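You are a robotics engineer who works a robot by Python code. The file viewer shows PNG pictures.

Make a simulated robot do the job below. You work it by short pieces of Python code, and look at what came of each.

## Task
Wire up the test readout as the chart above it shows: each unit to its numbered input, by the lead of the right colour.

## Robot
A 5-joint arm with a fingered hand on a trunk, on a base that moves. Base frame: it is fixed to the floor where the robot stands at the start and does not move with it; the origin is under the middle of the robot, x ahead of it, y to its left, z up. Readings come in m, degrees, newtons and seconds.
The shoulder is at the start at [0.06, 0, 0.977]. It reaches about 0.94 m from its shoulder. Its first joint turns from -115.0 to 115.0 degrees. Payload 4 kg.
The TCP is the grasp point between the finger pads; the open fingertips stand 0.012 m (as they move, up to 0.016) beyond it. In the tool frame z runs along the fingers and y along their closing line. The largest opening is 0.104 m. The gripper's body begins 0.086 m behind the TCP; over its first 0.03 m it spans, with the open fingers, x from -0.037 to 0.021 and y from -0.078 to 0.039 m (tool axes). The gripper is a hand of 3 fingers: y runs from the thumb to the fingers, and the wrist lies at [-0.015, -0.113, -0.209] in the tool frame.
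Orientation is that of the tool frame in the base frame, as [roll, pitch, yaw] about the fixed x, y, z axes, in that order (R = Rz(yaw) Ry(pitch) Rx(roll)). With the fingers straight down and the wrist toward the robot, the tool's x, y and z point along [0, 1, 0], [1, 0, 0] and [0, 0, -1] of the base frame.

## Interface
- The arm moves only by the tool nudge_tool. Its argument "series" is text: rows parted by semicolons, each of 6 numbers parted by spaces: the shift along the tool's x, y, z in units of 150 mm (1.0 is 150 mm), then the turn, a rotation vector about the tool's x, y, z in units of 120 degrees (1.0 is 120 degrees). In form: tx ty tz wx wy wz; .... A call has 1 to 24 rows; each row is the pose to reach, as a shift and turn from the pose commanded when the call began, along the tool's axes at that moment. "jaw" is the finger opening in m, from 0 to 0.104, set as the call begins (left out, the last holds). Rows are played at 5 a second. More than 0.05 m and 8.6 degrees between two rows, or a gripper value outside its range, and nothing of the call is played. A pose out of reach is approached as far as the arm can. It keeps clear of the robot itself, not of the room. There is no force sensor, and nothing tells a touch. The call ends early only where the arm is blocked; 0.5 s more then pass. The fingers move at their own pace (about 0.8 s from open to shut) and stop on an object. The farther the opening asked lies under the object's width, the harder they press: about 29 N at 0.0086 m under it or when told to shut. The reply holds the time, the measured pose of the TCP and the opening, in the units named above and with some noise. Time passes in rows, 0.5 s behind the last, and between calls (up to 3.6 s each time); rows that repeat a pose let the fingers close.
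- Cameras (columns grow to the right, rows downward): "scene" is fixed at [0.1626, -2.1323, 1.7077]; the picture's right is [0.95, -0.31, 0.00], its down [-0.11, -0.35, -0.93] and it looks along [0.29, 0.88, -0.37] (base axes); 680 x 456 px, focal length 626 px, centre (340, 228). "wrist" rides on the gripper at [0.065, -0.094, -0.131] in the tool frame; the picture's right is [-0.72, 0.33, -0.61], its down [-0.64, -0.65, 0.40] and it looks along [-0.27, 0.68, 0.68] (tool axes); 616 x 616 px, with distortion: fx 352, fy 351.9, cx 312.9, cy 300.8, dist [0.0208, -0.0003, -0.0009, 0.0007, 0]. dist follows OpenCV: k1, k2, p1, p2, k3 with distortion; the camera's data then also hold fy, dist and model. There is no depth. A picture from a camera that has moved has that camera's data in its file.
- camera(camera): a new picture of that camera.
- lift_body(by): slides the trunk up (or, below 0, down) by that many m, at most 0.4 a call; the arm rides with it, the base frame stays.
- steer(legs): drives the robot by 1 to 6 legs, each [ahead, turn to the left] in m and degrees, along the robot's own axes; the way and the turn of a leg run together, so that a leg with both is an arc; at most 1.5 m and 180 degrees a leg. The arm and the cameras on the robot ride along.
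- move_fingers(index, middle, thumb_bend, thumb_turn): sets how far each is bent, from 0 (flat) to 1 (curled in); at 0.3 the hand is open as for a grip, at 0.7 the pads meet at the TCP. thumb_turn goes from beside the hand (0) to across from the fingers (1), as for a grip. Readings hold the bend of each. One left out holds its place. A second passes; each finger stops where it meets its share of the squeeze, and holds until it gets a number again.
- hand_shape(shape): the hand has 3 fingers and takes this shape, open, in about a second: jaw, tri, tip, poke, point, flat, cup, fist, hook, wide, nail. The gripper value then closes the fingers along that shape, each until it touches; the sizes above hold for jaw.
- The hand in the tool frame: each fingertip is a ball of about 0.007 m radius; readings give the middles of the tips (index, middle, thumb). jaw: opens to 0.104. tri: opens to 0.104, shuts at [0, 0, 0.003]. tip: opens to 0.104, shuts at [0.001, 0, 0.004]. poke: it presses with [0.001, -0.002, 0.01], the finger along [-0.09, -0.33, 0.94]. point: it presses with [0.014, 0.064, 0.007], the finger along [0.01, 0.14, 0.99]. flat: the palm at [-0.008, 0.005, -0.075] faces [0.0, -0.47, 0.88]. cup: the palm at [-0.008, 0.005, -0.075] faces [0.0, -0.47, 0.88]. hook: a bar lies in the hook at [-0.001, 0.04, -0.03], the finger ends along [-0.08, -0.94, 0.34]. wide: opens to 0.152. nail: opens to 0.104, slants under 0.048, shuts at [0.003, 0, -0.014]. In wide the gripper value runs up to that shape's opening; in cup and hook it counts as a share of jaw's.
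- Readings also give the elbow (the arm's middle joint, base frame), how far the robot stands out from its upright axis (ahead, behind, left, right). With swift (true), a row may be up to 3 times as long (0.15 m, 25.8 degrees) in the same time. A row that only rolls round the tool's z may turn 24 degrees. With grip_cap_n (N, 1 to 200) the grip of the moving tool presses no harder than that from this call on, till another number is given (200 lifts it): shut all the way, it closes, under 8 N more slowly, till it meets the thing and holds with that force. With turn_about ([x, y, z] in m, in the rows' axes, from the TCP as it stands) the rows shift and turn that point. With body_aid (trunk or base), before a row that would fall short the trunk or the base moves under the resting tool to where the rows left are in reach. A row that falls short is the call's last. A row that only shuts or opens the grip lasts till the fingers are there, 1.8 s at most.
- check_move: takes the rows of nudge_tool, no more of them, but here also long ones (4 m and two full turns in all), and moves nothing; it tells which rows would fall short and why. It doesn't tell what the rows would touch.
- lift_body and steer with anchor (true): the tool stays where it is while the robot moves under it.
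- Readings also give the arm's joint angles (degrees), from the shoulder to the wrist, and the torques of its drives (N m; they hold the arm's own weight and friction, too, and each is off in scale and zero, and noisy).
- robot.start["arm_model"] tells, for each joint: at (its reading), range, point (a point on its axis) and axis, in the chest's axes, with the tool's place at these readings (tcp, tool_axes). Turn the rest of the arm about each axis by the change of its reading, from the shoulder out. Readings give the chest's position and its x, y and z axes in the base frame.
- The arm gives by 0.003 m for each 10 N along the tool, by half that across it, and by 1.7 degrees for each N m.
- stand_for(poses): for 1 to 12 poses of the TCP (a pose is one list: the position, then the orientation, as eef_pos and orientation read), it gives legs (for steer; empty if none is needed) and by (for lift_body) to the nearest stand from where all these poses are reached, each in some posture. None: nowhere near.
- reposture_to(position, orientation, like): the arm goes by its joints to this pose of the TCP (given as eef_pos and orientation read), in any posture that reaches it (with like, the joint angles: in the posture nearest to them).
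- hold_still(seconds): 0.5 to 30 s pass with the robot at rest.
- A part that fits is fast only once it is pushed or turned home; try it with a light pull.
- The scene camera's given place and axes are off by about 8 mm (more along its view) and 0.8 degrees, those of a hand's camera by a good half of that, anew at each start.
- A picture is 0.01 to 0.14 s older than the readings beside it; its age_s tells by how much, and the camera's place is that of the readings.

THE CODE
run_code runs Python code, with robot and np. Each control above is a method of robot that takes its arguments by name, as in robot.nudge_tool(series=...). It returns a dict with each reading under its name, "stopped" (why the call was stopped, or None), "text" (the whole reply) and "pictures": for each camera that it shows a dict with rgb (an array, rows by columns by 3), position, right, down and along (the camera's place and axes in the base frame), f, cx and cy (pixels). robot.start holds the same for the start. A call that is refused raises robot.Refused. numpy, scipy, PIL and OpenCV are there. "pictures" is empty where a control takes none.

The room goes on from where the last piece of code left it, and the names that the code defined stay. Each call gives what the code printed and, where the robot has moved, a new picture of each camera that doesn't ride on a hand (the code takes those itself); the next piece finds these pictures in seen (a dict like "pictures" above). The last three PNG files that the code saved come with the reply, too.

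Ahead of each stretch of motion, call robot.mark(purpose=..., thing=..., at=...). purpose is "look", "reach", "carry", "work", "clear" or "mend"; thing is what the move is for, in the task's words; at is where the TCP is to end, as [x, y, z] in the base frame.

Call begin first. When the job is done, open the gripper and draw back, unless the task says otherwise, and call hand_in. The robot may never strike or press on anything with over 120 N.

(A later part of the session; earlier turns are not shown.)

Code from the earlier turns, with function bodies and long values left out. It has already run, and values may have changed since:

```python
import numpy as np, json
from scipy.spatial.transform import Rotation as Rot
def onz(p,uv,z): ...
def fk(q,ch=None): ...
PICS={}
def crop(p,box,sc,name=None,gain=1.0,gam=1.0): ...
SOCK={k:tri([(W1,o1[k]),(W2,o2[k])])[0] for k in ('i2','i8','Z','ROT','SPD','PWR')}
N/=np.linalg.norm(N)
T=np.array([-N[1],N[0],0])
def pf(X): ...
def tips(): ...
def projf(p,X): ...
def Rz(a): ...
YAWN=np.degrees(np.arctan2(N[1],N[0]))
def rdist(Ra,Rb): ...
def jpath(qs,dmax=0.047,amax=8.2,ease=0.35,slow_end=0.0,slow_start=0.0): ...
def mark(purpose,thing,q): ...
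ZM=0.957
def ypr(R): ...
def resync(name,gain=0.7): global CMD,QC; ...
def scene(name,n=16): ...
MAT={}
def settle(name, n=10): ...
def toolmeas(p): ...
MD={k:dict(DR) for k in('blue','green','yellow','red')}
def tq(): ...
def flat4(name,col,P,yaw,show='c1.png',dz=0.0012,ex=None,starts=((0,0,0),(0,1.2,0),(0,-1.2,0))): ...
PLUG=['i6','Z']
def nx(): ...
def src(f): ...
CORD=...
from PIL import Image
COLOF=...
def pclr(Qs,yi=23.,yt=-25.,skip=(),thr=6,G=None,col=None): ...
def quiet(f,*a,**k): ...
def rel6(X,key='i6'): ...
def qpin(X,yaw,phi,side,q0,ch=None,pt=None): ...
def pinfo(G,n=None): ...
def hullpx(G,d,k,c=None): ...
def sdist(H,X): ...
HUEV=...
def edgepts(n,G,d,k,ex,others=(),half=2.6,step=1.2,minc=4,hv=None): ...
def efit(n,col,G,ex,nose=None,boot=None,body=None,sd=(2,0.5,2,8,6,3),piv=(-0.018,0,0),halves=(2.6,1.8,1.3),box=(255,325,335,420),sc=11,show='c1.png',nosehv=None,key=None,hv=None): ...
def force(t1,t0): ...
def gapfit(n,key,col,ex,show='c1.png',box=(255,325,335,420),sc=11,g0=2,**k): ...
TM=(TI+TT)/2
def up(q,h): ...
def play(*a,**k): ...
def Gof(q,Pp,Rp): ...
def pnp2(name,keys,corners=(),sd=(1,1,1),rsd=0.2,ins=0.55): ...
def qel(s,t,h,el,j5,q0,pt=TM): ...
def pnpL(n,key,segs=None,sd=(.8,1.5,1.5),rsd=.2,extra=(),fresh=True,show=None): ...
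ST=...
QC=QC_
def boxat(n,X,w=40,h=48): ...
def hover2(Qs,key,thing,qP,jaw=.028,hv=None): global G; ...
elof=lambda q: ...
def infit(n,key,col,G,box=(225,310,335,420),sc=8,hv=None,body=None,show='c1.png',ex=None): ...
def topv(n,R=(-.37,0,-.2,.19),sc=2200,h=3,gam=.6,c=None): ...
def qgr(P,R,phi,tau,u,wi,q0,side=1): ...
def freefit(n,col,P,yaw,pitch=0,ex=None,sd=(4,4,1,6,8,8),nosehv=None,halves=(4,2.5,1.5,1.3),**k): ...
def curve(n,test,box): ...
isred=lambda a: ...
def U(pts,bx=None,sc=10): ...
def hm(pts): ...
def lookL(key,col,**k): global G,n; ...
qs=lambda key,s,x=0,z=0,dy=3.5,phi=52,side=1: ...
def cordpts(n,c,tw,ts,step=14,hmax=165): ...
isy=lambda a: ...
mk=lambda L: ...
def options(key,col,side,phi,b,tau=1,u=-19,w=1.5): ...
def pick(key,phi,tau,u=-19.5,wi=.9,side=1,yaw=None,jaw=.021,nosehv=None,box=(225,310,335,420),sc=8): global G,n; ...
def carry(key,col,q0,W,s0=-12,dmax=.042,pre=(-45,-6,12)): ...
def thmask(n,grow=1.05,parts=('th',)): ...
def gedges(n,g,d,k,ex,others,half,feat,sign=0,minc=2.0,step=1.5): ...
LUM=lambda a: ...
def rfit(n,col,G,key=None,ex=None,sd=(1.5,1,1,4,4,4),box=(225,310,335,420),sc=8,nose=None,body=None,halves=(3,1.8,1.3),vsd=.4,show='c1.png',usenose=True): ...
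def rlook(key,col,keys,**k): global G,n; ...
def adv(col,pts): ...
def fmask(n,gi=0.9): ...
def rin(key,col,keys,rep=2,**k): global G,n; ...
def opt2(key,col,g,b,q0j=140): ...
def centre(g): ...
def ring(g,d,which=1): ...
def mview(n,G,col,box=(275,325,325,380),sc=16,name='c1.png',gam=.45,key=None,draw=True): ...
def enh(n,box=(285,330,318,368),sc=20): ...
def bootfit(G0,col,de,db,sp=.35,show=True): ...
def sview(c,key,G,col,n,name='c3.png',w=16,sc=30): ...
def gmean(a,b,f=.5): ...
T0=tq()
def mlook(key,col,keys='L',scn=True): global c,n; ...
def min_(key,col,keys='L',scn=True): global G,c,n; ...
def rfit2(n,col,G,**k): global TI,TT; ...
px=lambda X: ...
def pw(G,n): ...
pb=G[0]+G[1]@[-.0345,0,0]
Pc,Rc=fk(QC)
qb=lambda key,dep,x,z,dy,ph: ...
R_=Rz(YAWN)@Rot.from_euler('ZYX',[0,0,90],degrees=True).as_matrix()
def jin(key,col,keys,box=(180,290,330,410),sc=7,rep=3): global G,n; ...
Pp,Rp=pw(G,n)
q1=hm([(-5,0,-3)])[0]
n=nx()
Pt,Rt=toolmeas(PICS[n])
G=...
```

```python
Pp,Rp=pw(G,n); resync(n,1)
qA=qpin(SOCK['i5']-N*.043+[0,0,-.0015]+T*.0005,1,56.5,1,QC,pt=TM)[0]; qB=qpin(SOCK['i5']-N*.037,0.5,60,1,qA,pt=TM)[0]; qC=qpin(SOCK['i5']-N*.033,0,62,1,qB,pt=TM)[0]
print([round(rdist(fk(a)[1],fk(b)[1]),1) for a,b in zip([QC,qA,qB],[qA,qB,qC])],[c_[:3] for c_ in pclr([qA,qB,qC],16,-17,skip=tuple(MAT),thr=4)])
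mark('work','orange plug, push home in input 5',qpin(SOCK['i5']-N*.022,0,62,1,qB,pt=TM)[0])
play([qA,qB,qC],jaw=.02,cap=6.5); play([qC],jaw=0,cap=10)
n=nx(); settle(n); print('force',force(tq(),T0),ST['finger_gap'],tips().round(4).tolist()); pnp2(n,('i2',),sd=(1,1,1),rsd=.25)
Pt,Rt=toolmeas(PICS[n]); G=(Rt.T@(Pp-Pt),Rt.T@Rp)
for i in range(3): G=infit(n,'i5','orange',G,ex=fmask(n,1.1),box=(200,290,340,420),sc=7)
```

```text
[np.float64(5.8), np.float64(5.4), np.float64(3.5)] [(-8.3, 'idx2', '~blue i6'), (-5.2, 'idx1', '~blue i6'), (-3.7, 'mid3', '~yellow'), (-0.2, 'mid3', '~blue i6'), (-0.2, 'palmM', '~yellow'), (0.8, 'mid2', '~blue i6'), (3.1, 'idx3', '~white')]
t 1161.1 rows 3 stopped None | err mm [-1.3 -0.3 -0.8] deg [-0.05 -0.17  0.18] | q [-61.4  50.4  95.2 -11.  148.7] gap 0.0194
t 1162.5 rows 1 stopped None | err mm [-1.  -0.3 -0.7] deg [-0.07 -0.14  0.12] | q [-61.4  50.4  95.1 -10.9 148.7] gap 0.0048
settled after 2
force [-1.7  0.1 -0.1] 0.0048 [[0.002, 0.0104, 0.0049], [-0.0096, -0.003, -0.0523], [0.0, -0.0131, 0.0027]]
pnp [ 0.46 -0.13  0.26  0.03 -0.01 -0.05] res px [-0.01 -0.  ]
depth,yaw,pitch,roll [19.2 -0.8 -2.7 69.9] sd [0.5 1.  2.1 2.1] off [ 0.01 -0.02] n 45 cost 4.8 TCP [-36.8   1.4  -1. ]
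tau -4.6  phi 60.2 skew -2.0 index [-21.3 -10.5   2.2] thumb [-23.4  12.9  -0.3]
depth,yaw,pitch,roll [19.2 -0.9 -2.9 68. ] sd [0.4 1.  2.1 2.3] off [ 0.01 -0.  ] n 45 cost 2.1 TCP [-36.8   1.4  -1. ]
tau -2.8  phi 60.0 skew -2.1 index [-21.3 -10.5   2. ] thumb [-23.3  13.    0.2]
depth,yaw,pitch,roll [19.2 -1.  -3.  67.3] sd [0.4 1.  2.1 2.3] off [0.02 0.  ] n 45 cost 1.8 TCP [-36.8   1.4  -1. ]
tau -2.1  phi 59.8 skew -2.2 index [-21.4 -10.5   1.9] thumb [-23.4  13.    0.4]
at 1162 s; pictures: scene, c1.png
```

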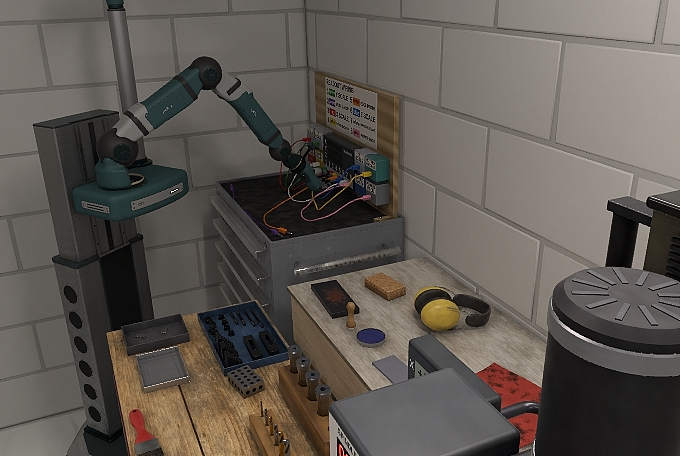

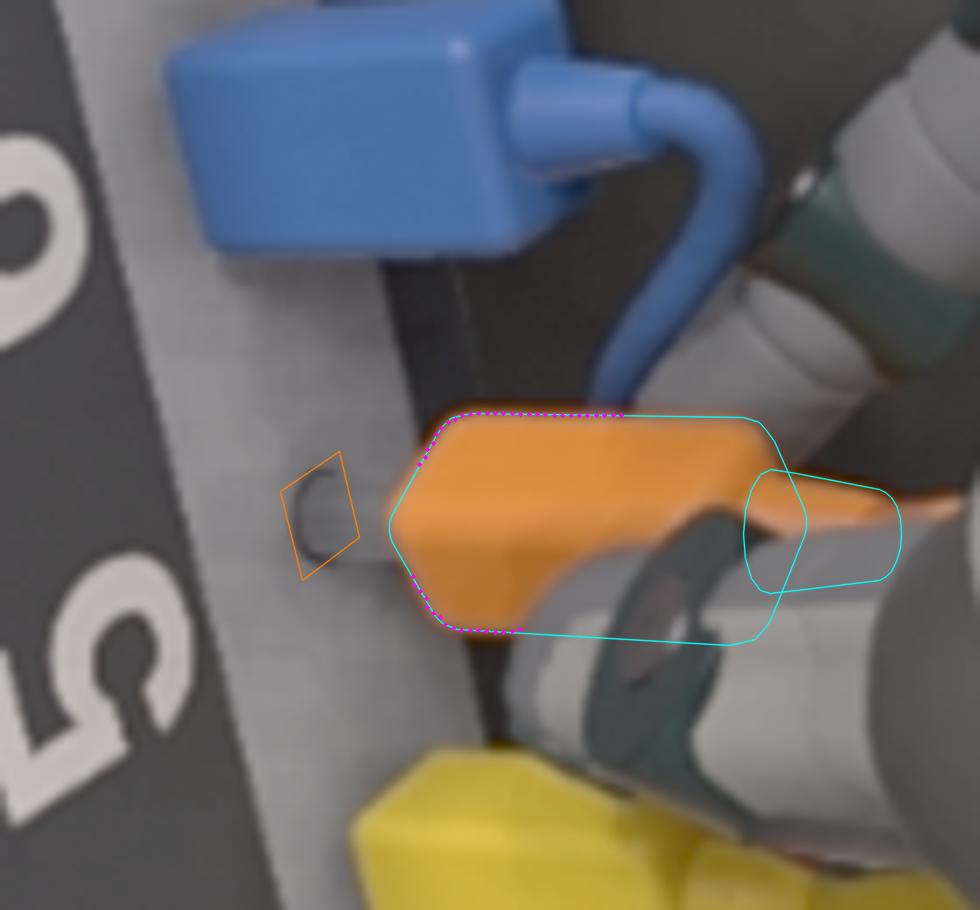

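```python
play(hm([(5,-.3,0),(11,-.5,0)]),jaw=0,cap=14)
jin('i5','orange',('i2',),box=(220,290,350,420),sc=7)
```

```text
t 1163.4 rows 2 stopped None | err mm [-6.1 -1.7 -0.4] deg [-0.17  0.08  0.15] | q [-61.3  51.2  93.3  -9.6 148.6] gap 0.0047
force [-15.2   3.7   3. ] 0.0047 [[0.001, 0.009, 0.0042], [-0.0097, -0.0028, -0.0584], [-0.0031, -0.0113, 0.0024]]
pnp [ 0.17 -0.08  0.05  0.01 -0.   -0.02] res px [-0. -0.]
depth,yaw,pitch,roll [21.7 -1.9 -3.4 60.4] sd [0.4 1.2 2.4 2.1] off [0.04 0.02] n 40 cost 2.1 TCP [-31.2   2.2  -0.5]
tau 4.8  phi 58.7 skew -2.4 index [-19.3  -9.5   1.4] thumb [-22.2  11.1   0.5]
at 1163 s; pictures: scene, c1.png
```

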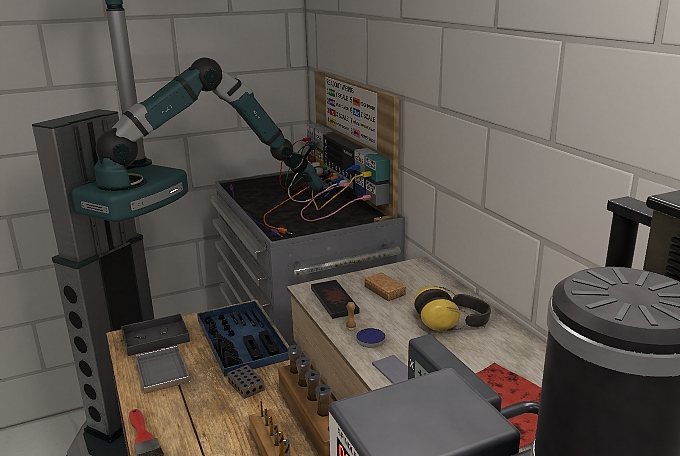

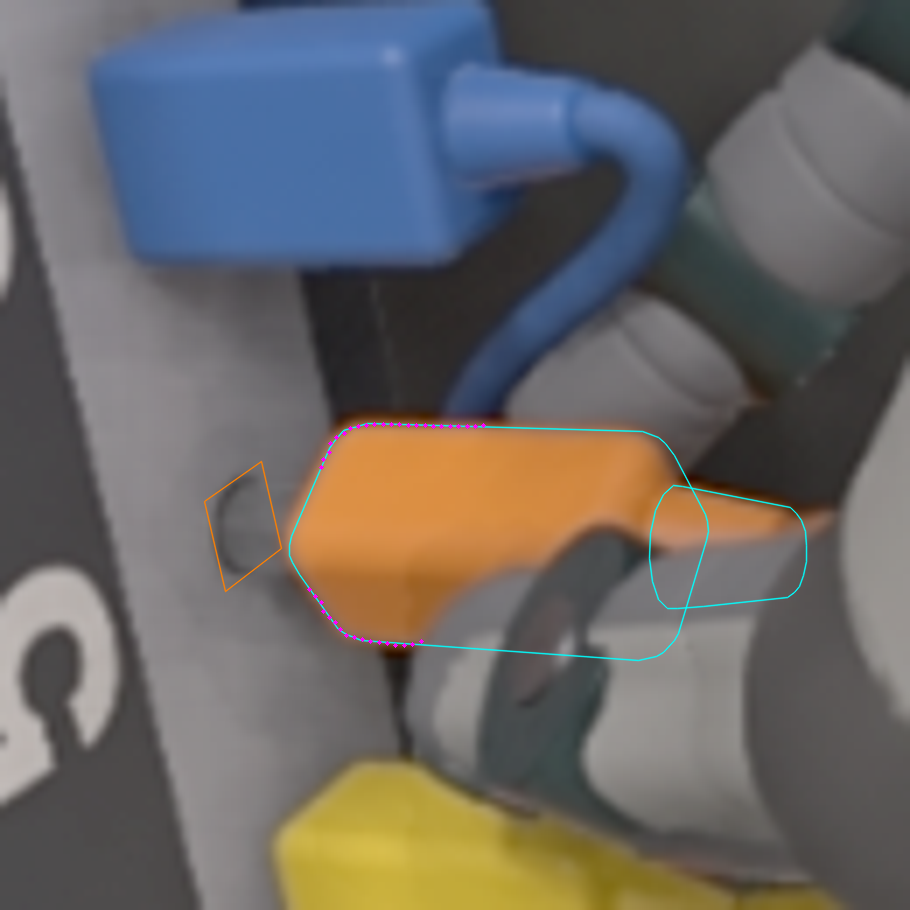

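```python
play(hm([(1,0,1.8),(6,0,2)]),jaw=0,cap=14)
jin('i5','orange',('i2',),box=(220,290,350,420),sc=7)
```

```text
t 1164.3 rows 2 stopped None | err mm [-5.5 -1.  -1. ] deg [-0.06  0.15 -0.02] | q [-61.2  51.7  91.7  -8.5 148.6] gap 0.0044
settled after 3
force [-13.    2.4   0.3] 0.0044 [[0.0011, 0.0104, 0.0036], [-0.0095, -0.0017, -0.0578], [-0.0031, -0.0113, 0.0024]]
pnp [ 0.12 -0.67 -0.69 -0.07  0.01 -0.03] res px [ 0.   -0.02]
depth,yaw,pitch,roll [28.8 -3.2 -4.5 58.3] sd [0.2 1.3 2.6 1.8] off [0.23 0.09] n 42 cost 3.7 TCP [-24.4   2.1   0.3]
tau 6.9  phi 57.2 skew -3.0 index [-20.1 -10.6   2. ] thumb [-22.2  11.5   1.7]
at 1164 s; pictures: scene, c1.png
```

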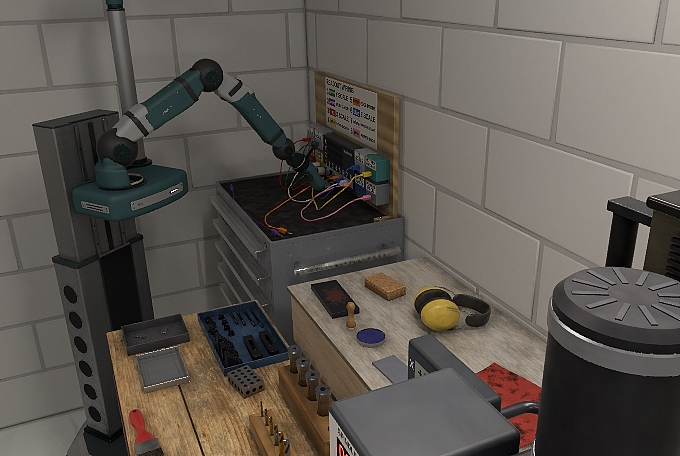

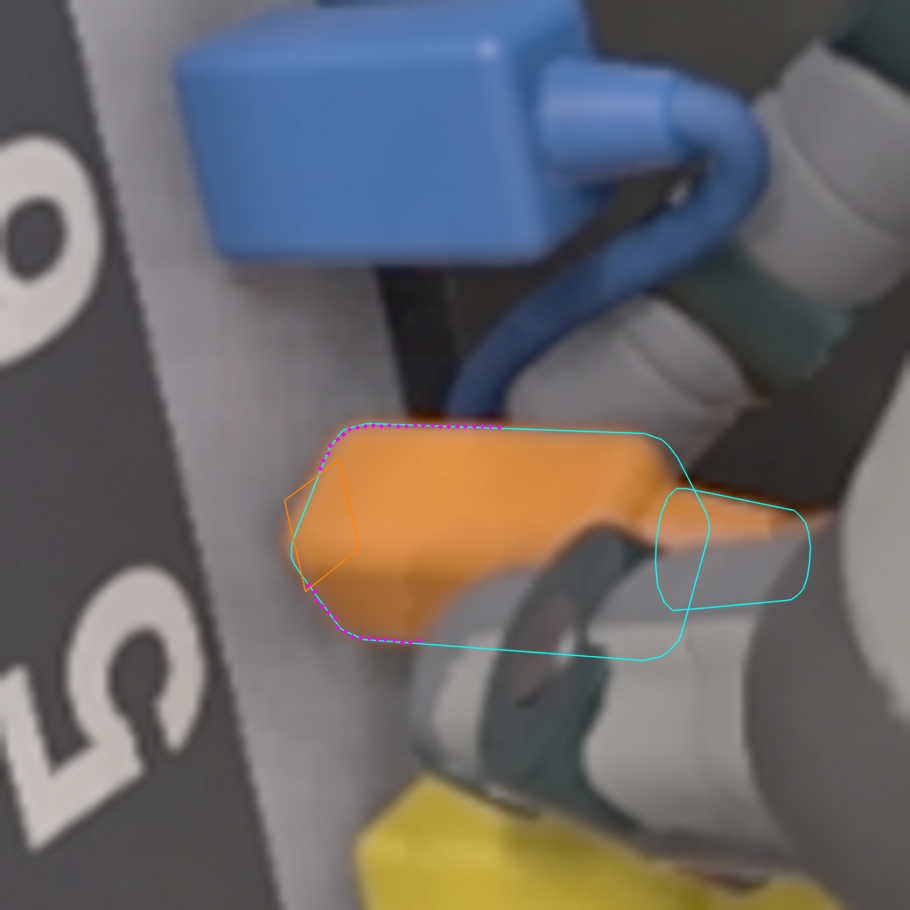

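```python
play(hm([(3.5,0,.5)]),jaw=0,cap=14)
jin('i5','orange',('i2',),box=(220,290,350,420),sc=7)
```

```text
t 1164.7 rows 1 stopped None | err mm [-6.  -1.9 -1.6] deg [-0.19  0.33  0.1 ] | q [-61.2  52.   91.1  -8.  148.6] gap 0.0044
settled after 3
force [-16.2   3.1  -0.7] 0.0044 [[0.0011, 0.0104, 0.0036], [-0.0095, -0.0017, -0.0578], [-0.0031, -0.0113, 0.0024]]
pnp [-0.32 -0.2  -0.5  -0.05  0.01  0.03] res px [ 0.01 -0.01]
depth,yaw,pitch,roll [30.  -3.6 -5.5 58.9] sd [0.2 1.4 2.6 1.9] off [0.28 0.11] n 41 cost 4.8 TCP [-22.7   2.3   0.5]
tau 6.2  phi 56.2 skew -3.8 index [-19.6 -10.3   2.5] thumb [-21.5  11.7   2. ]
at 1165 s; pictures: scene, c1.png
```

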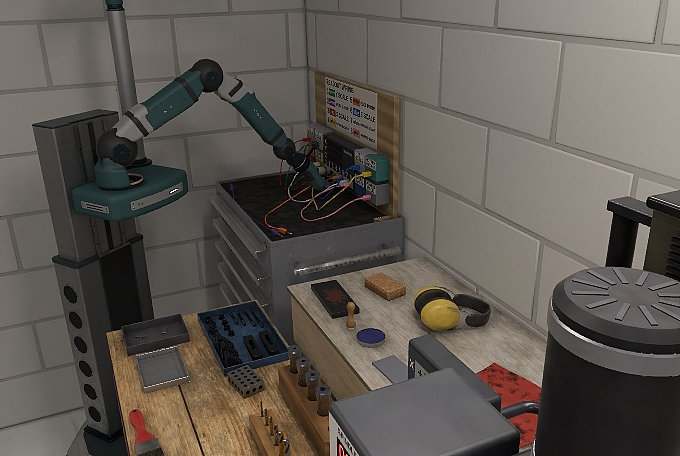

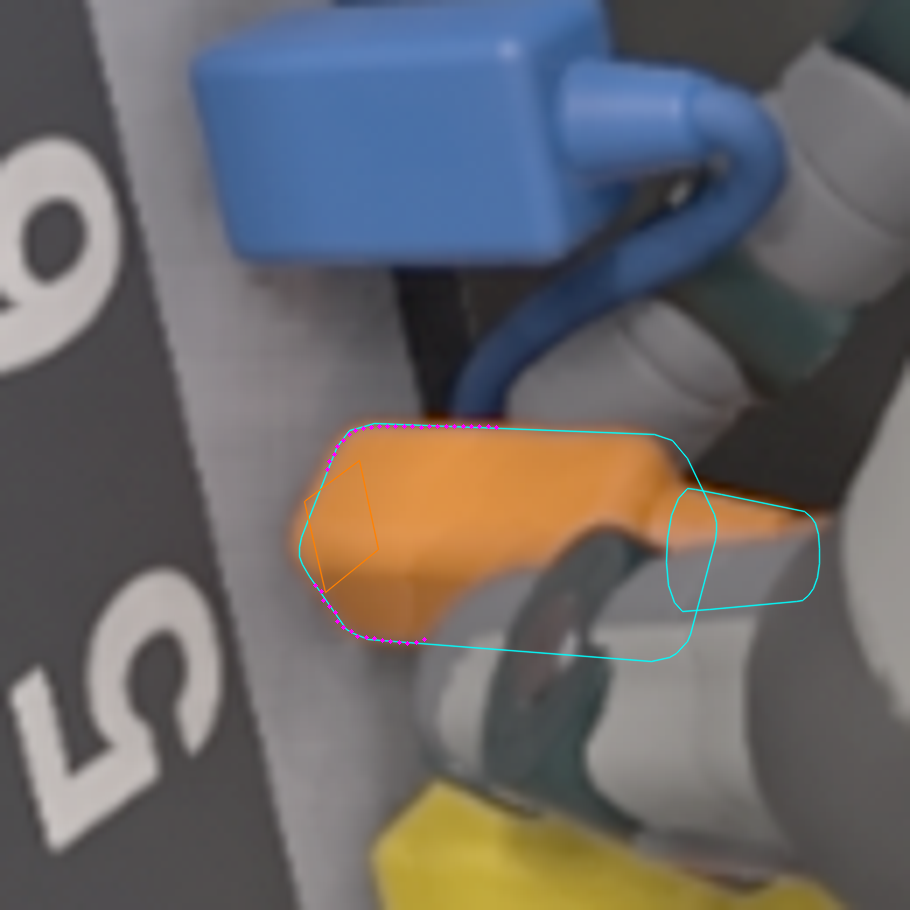

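```python
mark('work','orange plug in input 5, light pull',hm([(-10,0,-1.5)])[0])
play(hm([(-5,0,-.8),(-10.5,0,-1.5)]),jaw=0,cap=12)
jin('i5','orange',('i2',),box=(220,290,350,420),sc=7)
```

```text
t 1165.3 rows 2 stopped None | err mm [ 1.1  0.1 -0.2] deg [-0.   -0.19  0.15] | q [-61.3  51.5  92.3  -9.3 148.6] gap 0.0036
force [ 0.4  2.4 -1.5] 0.0036 [[0.0011, 0.0104, 0.0036], [-0.0095, -0.0017, -0.0578], [-0.002, -0.0128, 0.0031]]
pnp [ 0.66 -0.41  0.06  0.01 -0.   -0.08] res px [-0.02 -0.01]
depth,yaw,pitch,roll [29.9 -3.2 -5.5 58.4] sd [0.2 1.3 2.6 1.9] off [0.27 0.11] n 44 cost 4.0 TCP [-24.5   1.9   0.2]
tau 6.8  phi 56.9 skew -3.5 index [-21.4 -10.2   2. ] thumb [-22.1  13.2   2.5]
at 1165 s; pictures: scene, c1.png
```

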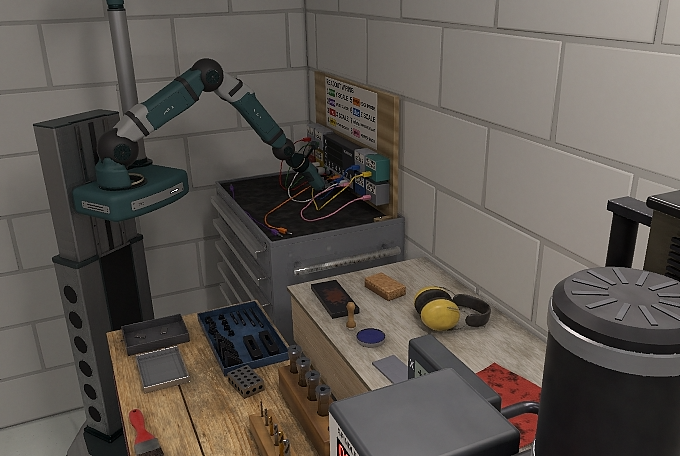

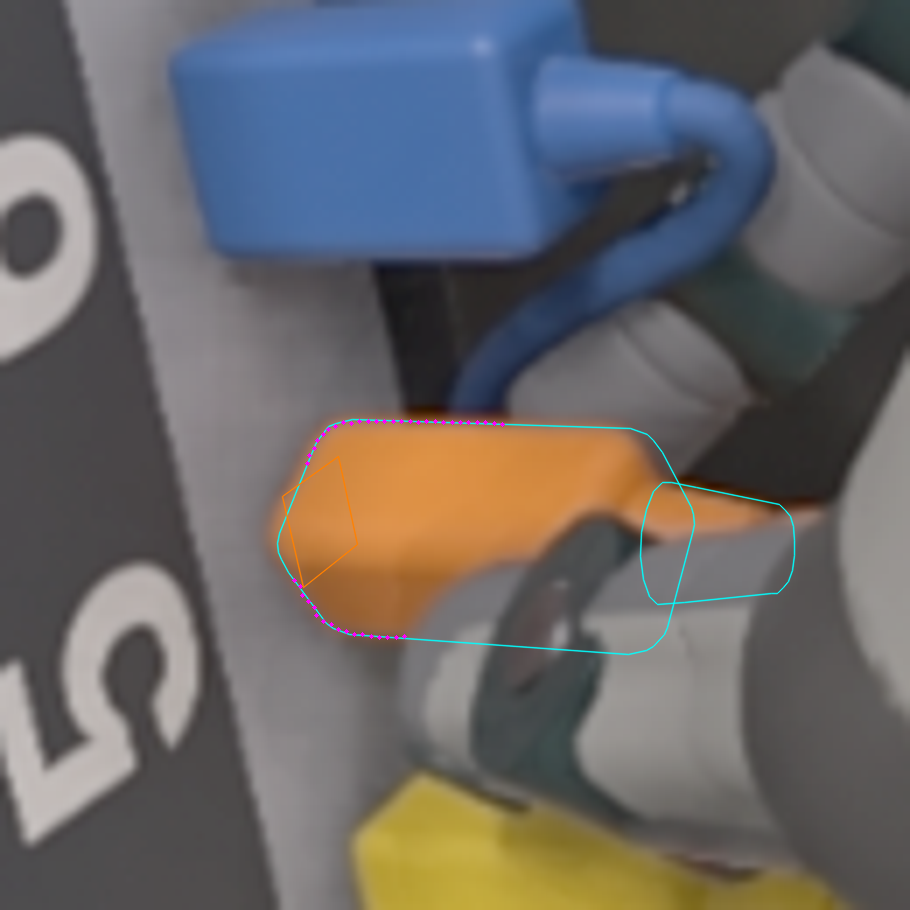

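```python
Pp,Rp=pw(G,n)
Qr=hm([(1.5,0,0),(0,0,0),(-14,2,1),(-32,8,9),(-48,12,34)])
mark('clear','orange plug in input 5',Qr[-1])
play(Qr,jaw=.019,cap=5); PLUG.append('i5')
n=nx(); settle(n); pnp2(n,('i2',),sd=(1,1,1),rsd=.25); Pt,Rt=toolmeas(PICS[n])
R_=Rz(YAWN)@Rot.from_euler('ZYX',[0,0,60],degrees=True).as_matrix(); G=(Rt.T@(SOCK['i5']-Pt),Rt.T@R_)
bx=boxat(n,SOCK['i5']-N*.015,50,45)
for i in range(3): G=infit(n,'i5','orange',G,ex=fmask(n,1.1),box=bx,sc=9)
Image.fromarray(PICS[n]['rgb'].astype(np.uint8)).resize((1232,1232),Image.LANCZOS).save('c3.png')
```

```text
t 1166.8 rows 5 stopped None | err mm [-0.9 -0.7  0.1] deg [-0.05 -0.24  0.12] | q [-60.8  41.6 105.5 -12.6 148.3] gap 0.0197
pnp [-0.51  0.08 -0.41 -0.05  0.05  0.07] res px [ 0.02 -0.  ]
depth,yaw,pitch,roll [29.3  0.7  3.  58.3] sd [0.3 0.6 0.9 1.8] off [0.27 0.07] n 70 cost 5.5 TCP [-75.   13.   34.2]
tau 6.7  phi 64.1 skew 2.6 index [-72.2   2.7  22.1] thumb [-74.4  37.   27.3]
depth,yaw,pitch,roll [29.3  0.6  3.1 58.9] sd [0.3 0.6 0.9 1.8] off [0.26 0.06] n 70 cost 5.9 TCP [-75.   13.   34.2]
tau 6.1  phi 64.1 skew 2.6 index [-72.2   2.8  22. ] thumb [-74.5  37.2  26.9]
depth,yaw,pitch,roll [29.2  0.7  3.2 58.2] sd [0.3 0.6 0.9 1.7] off [0.27 0.08] n 70 cost 5.1 TCP [-75.   13.   34.2]
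tau 6.8  phi 64.2 skew 2.7 index [-72.3   2.4  21.8] thumb [-74.6  36.8  27.1]
at 1167 s; pictures: scene, c1.png, c3.png
```

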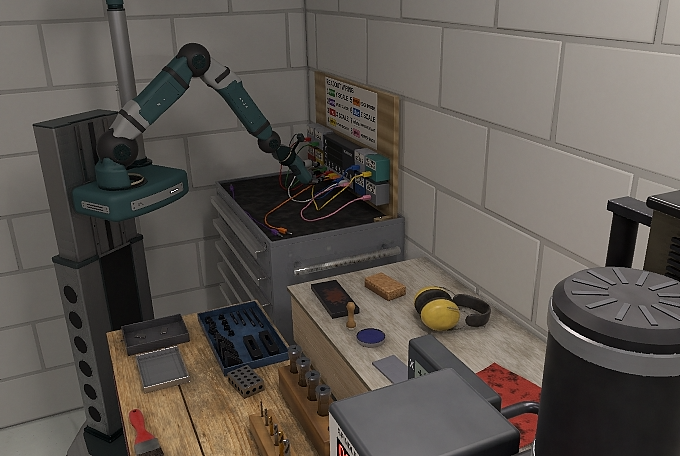

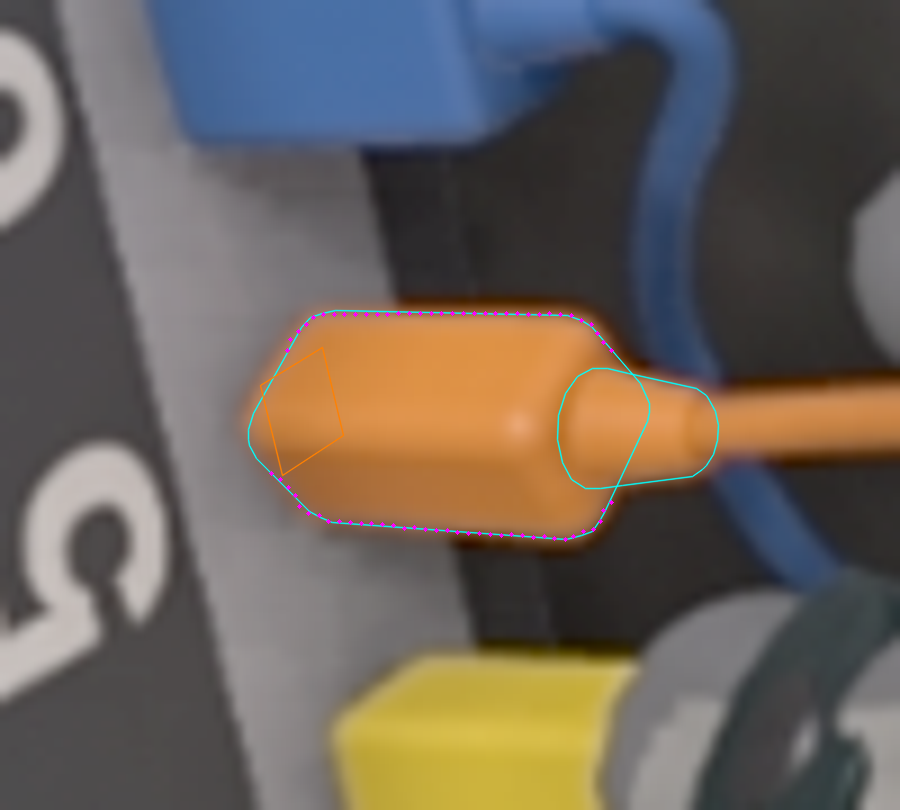

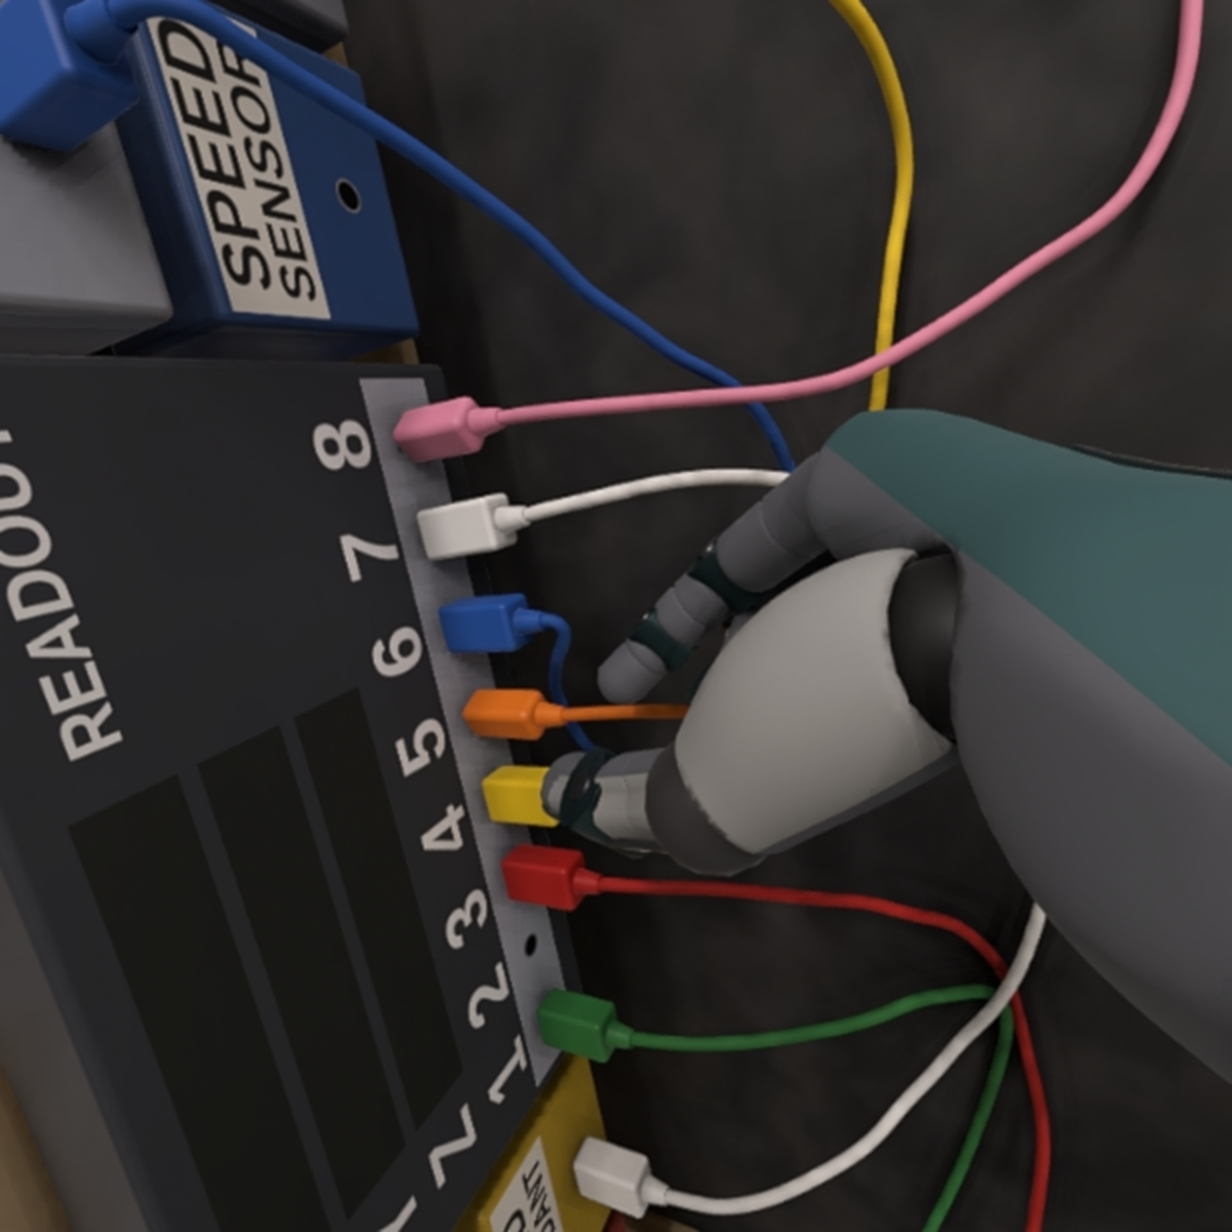

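```python
pnp2(n,('i2','SPD'),sd=(1.5,1.5,1.5),rsd=.3); Pt,Rt=toolmeas(PICS[n]); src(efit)
G=(Rt.T@(SOCK['i5']-Pt),Rt.T@R_)
for i in range(2): G=infit(n,'i5','orange',G,ex=fmask(n,1.1),box=bx,sc=9,show='c2.png')
for k in ('i1','i3','i6','i8'):
    print(k,end=' '); 
    try: gapfit(n,k,COLOF[k],fmask(n,1.1),show=None,g0=.5)
    except Exception as e: print(e)
```

```text
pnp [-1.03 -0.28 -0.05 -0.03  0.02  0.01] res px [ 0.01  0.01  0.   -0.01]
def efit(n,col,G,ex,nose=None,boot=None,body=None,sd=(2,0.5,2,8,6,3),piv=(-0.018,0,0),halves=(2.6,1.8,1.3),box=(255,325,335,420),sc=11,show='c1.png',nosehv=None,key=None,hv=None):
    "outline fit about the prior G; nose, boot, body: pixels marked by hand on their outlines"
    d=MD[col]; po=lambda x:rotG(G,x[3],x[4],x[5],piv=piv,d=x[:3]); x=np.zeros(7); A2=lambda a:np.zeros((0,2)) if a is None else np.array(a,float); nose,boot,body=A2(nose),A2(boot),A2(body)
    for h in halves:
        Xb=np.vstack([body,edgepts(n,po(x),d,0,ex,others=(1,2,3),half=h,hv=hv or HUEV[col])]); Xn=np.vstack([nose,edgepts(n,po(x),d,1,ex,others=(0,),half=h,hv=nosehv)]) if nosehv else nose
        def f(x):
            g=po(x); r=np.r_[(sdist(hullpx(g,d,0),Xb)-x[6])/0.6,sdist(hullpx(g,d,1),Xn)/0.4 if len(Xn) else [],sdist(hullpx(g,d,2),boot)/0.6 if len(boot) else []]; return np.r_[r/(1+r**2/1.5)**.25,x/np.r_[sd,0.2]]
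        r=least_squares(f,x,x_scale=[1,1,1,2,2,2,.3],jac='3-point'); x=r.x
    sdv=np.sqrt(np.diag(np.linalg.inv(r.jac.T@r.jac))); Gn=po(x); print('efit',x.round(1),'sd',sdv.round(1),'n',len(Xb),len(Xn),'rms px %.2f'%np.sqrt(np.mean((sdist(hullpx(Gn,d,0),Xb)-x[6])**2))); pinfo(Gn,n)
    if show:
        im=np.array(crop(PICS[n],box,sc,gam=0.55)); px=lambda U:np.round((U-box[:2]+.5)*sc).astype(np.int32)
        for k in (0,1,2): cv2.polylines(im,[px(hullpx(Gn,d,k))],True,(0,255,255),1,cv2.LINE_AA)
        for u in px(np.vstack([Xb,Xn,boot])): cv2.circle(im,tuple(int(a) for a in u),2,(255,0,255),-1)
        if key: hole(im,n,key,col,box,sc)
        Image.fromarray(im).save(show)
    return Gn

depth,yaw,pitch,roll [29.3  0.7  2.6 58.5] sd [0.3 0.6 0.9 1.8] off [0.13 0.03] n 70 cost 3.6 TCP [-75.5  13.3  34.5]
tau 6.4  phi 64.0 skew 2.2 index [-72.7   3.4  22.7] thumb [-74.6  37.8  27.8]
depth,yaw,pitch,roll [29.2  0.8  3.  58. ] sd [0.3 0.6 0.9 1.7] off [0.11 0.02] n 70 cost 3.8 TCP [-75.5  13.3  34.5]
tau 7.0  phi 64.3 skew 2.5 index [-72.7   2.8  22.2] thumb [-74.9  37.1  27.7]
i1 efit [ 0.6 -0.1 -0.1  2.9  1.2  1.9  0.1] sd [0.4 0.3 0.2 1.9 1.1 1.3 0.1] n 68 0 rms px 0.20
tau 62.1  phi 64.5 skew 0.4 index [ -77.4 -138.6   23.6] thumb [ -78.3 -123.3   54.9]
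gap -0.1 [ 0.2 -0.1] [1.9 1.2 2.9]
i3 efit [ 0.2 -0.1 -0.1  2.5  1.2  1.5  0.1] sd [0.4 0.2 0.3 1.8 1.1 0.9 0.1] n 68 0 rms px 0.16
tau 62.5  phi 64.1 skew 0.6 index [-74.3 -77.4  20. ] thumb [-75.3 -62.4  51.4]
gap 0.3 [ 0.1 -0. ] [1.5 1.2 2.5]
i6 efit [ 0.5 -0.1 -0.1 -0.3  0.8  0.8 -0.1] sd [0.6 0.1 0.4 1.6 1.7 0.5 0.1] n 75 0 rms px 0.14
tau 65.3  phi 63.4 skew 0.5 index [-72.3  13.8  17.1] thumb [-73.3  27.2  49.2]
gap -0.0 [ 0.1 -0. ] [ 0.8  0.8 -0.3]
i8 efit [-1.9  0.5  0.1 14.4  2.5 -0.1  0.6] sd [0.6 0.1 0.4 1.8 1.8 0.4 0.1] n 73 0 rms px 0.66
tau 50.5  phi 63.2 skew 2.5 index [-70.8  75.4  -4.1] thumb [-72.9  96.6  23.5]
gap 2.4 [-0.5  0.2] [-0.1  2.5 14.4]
at 1167 s; pictures: c2.png
```

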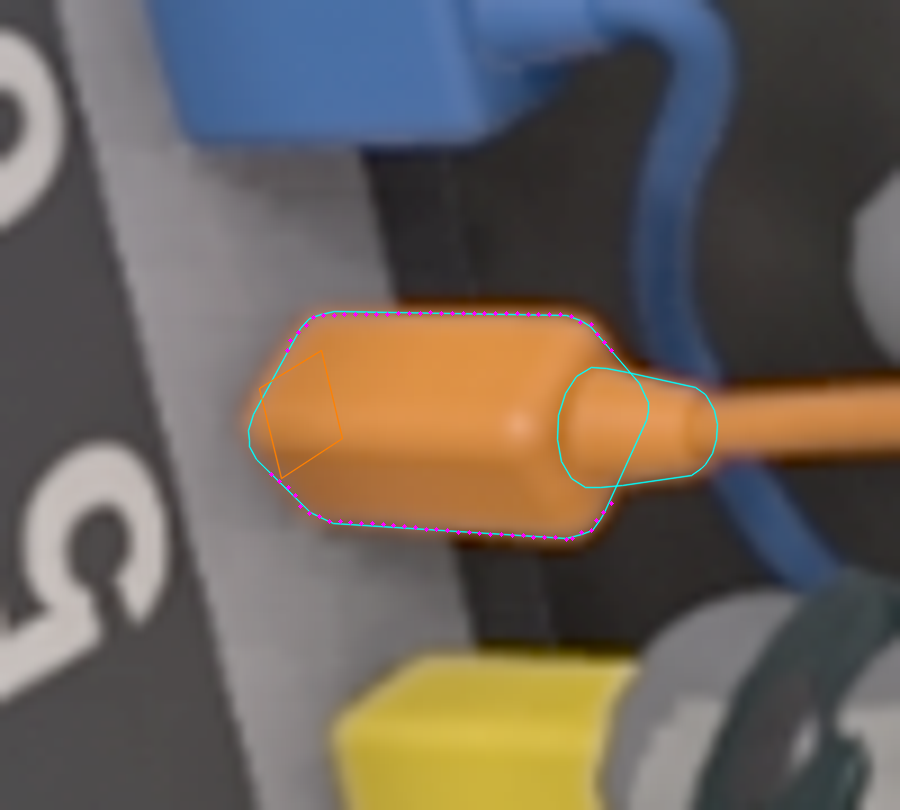

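```python
def gap2(n,key,roll=0,show=None,ex=None,sc=9,hv=None):
    col=COLOF[key]; Pt,Rt=toolmeas(PICS[n]); R_=Rz(YAWN)@Rot.from_euler('x',roll,degrees=True).as_matrix(); g=(Rt.T@(SOCK[key]-N*.0003-Pt),Rt.T@R_)
    ex=fmask(n,1.1) if ex is None else ex
    Gn=quiet(efit,n,col,g,ex,sd=(5,.3,.3,12,1,1),piv=(.002,0,0),show=show,box=boxat(n,SOCK[key]-N*.015,45,45),sc=sc,hv=hv); e=rel6(Pt+Rt@Gn[0],key)
    Xb=edgepts(n,Gn,MD[col],0,ex,others=(1,2,3),half=1.3,hv=hv or HUEV[col])
    print(key,'gap %.1f'%-e[0],e[1:].round(1),ypr(Rz(YAWN).T@Rt@Gn[1]),'n',len(Xb),'rms %.2f'%np.sqrt(np.mean(sdist(hullpx(Gn,MD[col],0),Xb)**2))); return Gn
gap2(n,'i5',58); gap2(n,'i8',45,show='c1.png')
c=scene('s_o2',24)
box=(215,160,335,255); crop(dict(rgb=c['rgb']),box,10,gam=.6).save('c2.png')
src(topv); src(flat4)
```

```text
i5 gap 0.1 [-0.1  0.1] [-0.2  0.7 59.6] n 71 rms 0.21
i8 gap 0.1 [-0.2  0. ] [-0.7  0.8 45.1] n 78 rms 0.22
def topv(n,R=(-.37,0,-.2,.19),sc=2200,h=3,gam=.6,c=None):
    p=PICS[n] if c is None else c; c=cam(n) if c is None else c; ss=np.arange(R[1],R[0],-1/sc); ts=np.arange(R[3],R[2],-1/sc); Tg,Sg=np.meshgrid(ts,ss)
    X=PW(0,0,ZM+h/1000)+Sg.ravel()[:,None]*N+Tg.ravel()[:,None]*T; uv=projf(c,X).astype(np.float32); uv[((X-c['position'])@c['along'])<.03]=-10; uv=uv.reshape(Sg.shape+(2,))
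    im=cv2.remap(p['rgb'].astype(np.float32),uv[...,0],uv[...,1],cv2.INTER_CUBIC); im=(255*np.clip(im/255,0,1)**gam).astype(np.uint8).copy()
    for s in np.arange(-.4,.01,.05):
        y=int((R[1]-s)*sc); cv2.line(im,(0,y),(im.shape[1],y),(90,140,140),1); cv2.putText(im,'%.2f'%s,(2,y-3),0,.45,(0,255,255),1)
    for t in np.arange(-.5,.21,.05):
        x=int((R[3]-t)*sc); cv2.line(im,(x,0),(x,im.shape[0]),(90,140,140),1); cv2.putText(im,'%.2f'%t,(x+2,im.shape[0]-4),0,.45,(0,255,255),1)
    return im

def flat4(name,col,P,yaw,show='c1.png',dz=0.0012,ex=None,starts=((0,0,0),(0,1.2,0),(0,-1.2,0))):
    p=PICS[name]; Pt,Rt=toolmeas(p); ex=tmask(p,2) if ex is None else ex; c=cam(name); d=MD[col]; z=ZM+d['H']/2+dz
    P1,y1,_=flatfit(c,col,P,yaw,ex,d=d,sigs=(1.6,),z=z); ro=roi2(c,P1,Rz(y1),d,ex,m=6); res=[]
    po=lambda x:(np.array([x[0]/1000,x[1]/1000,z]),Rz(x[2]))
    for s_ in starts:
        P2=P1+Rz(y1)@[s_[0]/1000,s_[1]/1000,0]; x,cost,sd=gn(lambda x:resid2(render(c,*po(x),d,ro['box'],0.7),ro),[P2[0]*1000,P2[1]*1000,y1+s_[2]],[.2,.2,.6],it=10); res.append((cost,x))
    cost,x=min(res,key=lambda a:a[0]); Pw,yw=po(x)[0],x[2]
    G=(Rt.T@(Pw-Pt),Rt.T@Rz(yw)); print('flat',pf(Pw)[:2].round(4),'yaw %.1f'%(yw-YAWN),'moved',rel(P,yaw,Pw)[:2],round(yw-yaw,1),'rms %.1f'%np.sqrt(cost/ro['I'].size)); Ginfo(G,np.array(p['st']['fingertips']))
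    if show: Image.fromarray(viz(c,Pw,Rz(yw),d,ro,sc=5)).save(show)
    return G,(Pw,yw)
at 1167 s; pictures: c1.png, c2.png
```

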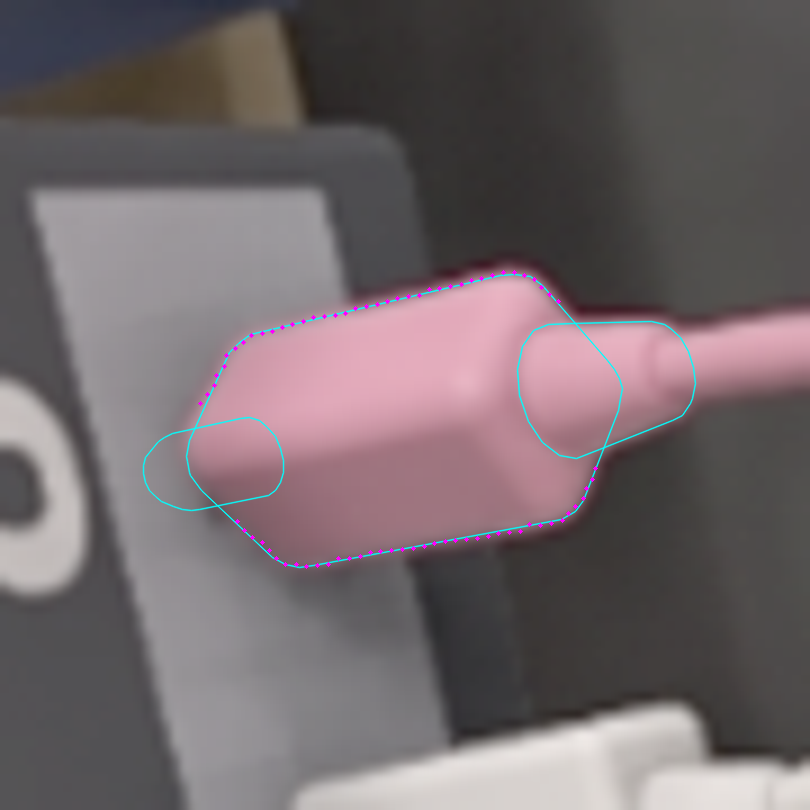

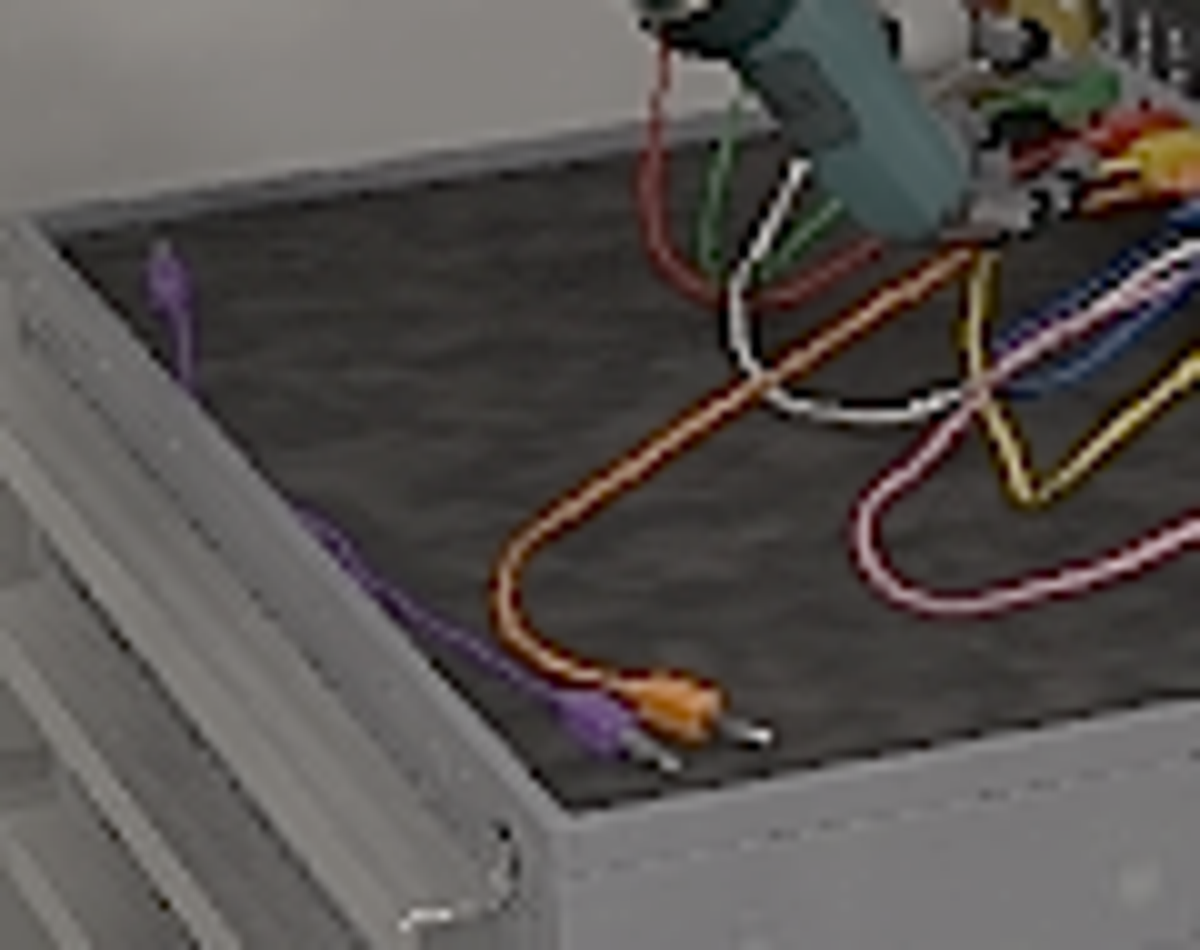

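```python
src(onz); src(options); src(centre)
f=lambda x,y,h=7.4:pf(onz(c,(215+x/10-.5,160+y/10-.5),ZM+h/1000))[:2]
for nm,pts in (('orR',((771,738),(722,722),(640,697))),('puR',((682,768),(622,735),(565,705))),('puL',((162,240),(166,262),(180,305)))):
    p_=np.array([f(*a) for a in pts]); d_=p_[0]-p_[2]; print(nm,p_.round(3).tolist(),np.degrees(np.arctan2(d_[1],d_[0])).round(0),np.linalg.norm(d_).round(3))
for k,(P_,y_) in MAT.items(): print(k,pf(P_).round(3),round(y_-YAWN,1),((projf(c,P_)[0]-[215,160]+.5)*10).round(0),((projf(c,P_+Rz(y_)@[.0298,0,0])[0]-[215,160]+.5)*10).round(0))
```

```text
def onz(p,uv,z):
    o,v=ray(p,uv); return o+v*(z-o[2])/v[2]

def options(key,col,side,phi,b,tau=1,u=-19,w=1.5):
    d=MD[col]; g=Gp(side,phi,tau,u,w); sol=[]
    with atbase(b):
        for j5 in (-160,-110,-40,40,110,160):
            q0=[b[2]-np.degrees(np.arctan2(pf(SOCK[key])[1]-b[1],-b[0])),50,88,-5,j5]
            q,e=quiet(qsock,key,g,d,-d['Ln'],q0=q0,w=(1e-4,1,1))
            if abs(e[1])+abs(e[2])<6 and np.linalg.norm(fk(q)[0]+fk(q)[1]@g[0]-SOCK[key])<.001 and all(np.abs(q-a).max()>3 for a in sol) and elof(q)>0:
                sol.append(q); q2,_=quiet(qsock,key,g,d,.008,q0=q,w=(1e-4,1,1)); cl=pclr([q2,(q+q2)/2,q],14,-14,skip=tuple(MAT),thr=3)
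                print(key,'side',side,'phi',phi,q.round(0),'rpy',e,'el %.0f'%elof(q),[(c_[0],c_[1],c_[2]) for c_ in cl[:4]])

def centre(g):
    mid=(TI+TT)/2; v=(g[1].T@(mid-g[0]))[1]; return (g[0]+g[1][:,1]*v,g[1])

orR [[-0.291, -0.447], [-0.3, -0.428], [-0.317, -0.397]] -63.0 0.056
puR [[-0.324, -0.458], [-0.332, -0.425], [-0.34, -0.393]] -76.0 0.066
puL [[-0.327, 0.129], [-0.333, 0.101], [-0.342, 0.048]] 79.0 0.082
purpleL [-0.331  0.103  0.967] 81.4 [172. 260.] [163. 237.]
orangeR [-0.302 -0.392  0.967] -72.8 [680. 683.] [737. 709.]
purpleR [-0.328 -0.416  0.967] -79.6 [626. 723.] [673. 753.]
at 1167 s; pictures: none, as the robot has not moved
```

```python
resync(n,1)
CORD['orange']=mk([(-.037,-.159,.07),(-.09,-.152,.06),(-.17,-.14,.022),(-.25,-.15,.004),(-.30,-.22,.003),(-.325,-.31,.003),(-.32,-.39,.005)])
P_,y_=MAT['purpleL']; q0=np.array([-92,52,128,-60,55.])
for ph in (50,54,58):
    qP=qgr(P_,Rz(y_),ph,1.5,-20.5,.3,q0); g=Gof(qP,P_,Rz(y_)); print(qP.round(0)); pinfo(g); print([c_[:3] for c_ in pclr([qP],17,-18,thr=3,skip=('purpleL',))])
qP=qgr(P_,Rz(y_),55,1.5,-20.5,.3,q0); qH=up(qP,20)
a=qel(-.15,-.13,175,elof(QC)-3,132,QC); b=qel(-.27,-.01,150,elof(qH)+8,90,a); 
Qs=jpath([QC,a,b,up(qP,60),qH],dmax=.045,slow_end=.012); print(len(Qs),pclr(Qs,19,-20,thr=4)); print(np.array(Qs).round(0)[::2])
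```

```text
[-89.  48. 130. -56.  64.]
tau 1.5  phi 50.0 skew -2.3 index [-21.3 -17.5  -0.4] thumb [-20.3  17.2   1.8]
[(0.4, 'idx1', 'mat'), (0.6, 'th2', 'rimF'), (0.7, 'th1', 'mat'), (1.3, 'th1', 'rimF')]
[-89.  51. 130. -61.  68.]
tau 1.5  phi 54.0 skew -3.8 index [-21.7 -17.5  -0.5] thumb [-19.9  17.2   1.7]
[(-0.5, 'th2', 'rimF'), (0.4, 'idx1', 'mat'), (0.6, 'th1', 'mat'), (0.8, 'th1', 'rimF')]
[-89.  53. 130. -67.  71.]
tau 1.5  phi 58.0 skew -5.0 index [-22.  -17.5  -0.5] thumb [-19.5  17.2   1.6]
[(-1.6, 'th2', 'rimF'), (0.0, 'th1', 'rimF'), (0.4, 'idx1', 'mat'), (0.6, 'th1', 'mat')]
16 []
[[-61.  38. 109. -13. 146.]
 [-64.  26. 121. -15. 134.]
 [-67.  24. 128. -19. 120.]
 [-71.  23. 133. -23. 107.]
 [-76.  22. 136. -29.  94.]
 [-81.  24. 136. -37.  83.]
 [-87.  33. 135. -49.  71.]
 [-89.  46. 132. -60.  68.]]
at 1167 s; pictures: none, as the robot has not moved
```

```python
n=hover2(Qs,'purpleL','purple lead, left plug',qP,jaw=.022)
crop(PICS[n],(150,220,450,520),3,gam=.6).save('c3.png')
```

```text
t 1170.3 rows 16 stopped None | err mm [2.2 1.9 1.4] deg [ 0.04 -0.06  0.04] | q [-89.4  47.2 131.1 -60.1  68.4] gap 0.0214
w583 [[-0.0002, 0.0188, 0.004], [-0.0083, -0.0037, -0.047], [-0.0001, -0.0197, 0.0035]]
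flat [-0.3333  0.1026] yaw 79.8 moved [-0.9  2.6] -1.6 rms 15.1
theta 137.4 nose down 38.9 left side down -38.1 front XHD [ -7.8 -23.1  20.5] index [-18.2 -24.7  20.7] thumb [-16.9  13.8  22. ]
numpy/_core/fromnumeric.py:3860: RuntimeWarning: Mean of empty slice.
  return _methods._mean(a, axis=axis, dtype=dtype,
numpy/_core/_methods.py:144: RuntimeWarning: invalid value encountered in scalar divide
  ret = ret.dtype.type(ret / rcount)
efit [0. 0. 0. 0. 0. 0. 0.] sd [4.  4.  0.5 3.  3.  8.  0.2] n 0 0 rms px nan
tau 1.5  phi 55.0 skew -2.5 index [-18.2 -24.7  20.7] thumb [-16.9  13.8  22. ]
[79.8  0.   0. ] [-0.3333  0.1026  0.0074]
at 1170 s; pictures: scene, c2.png, c1.png, c3.png
```

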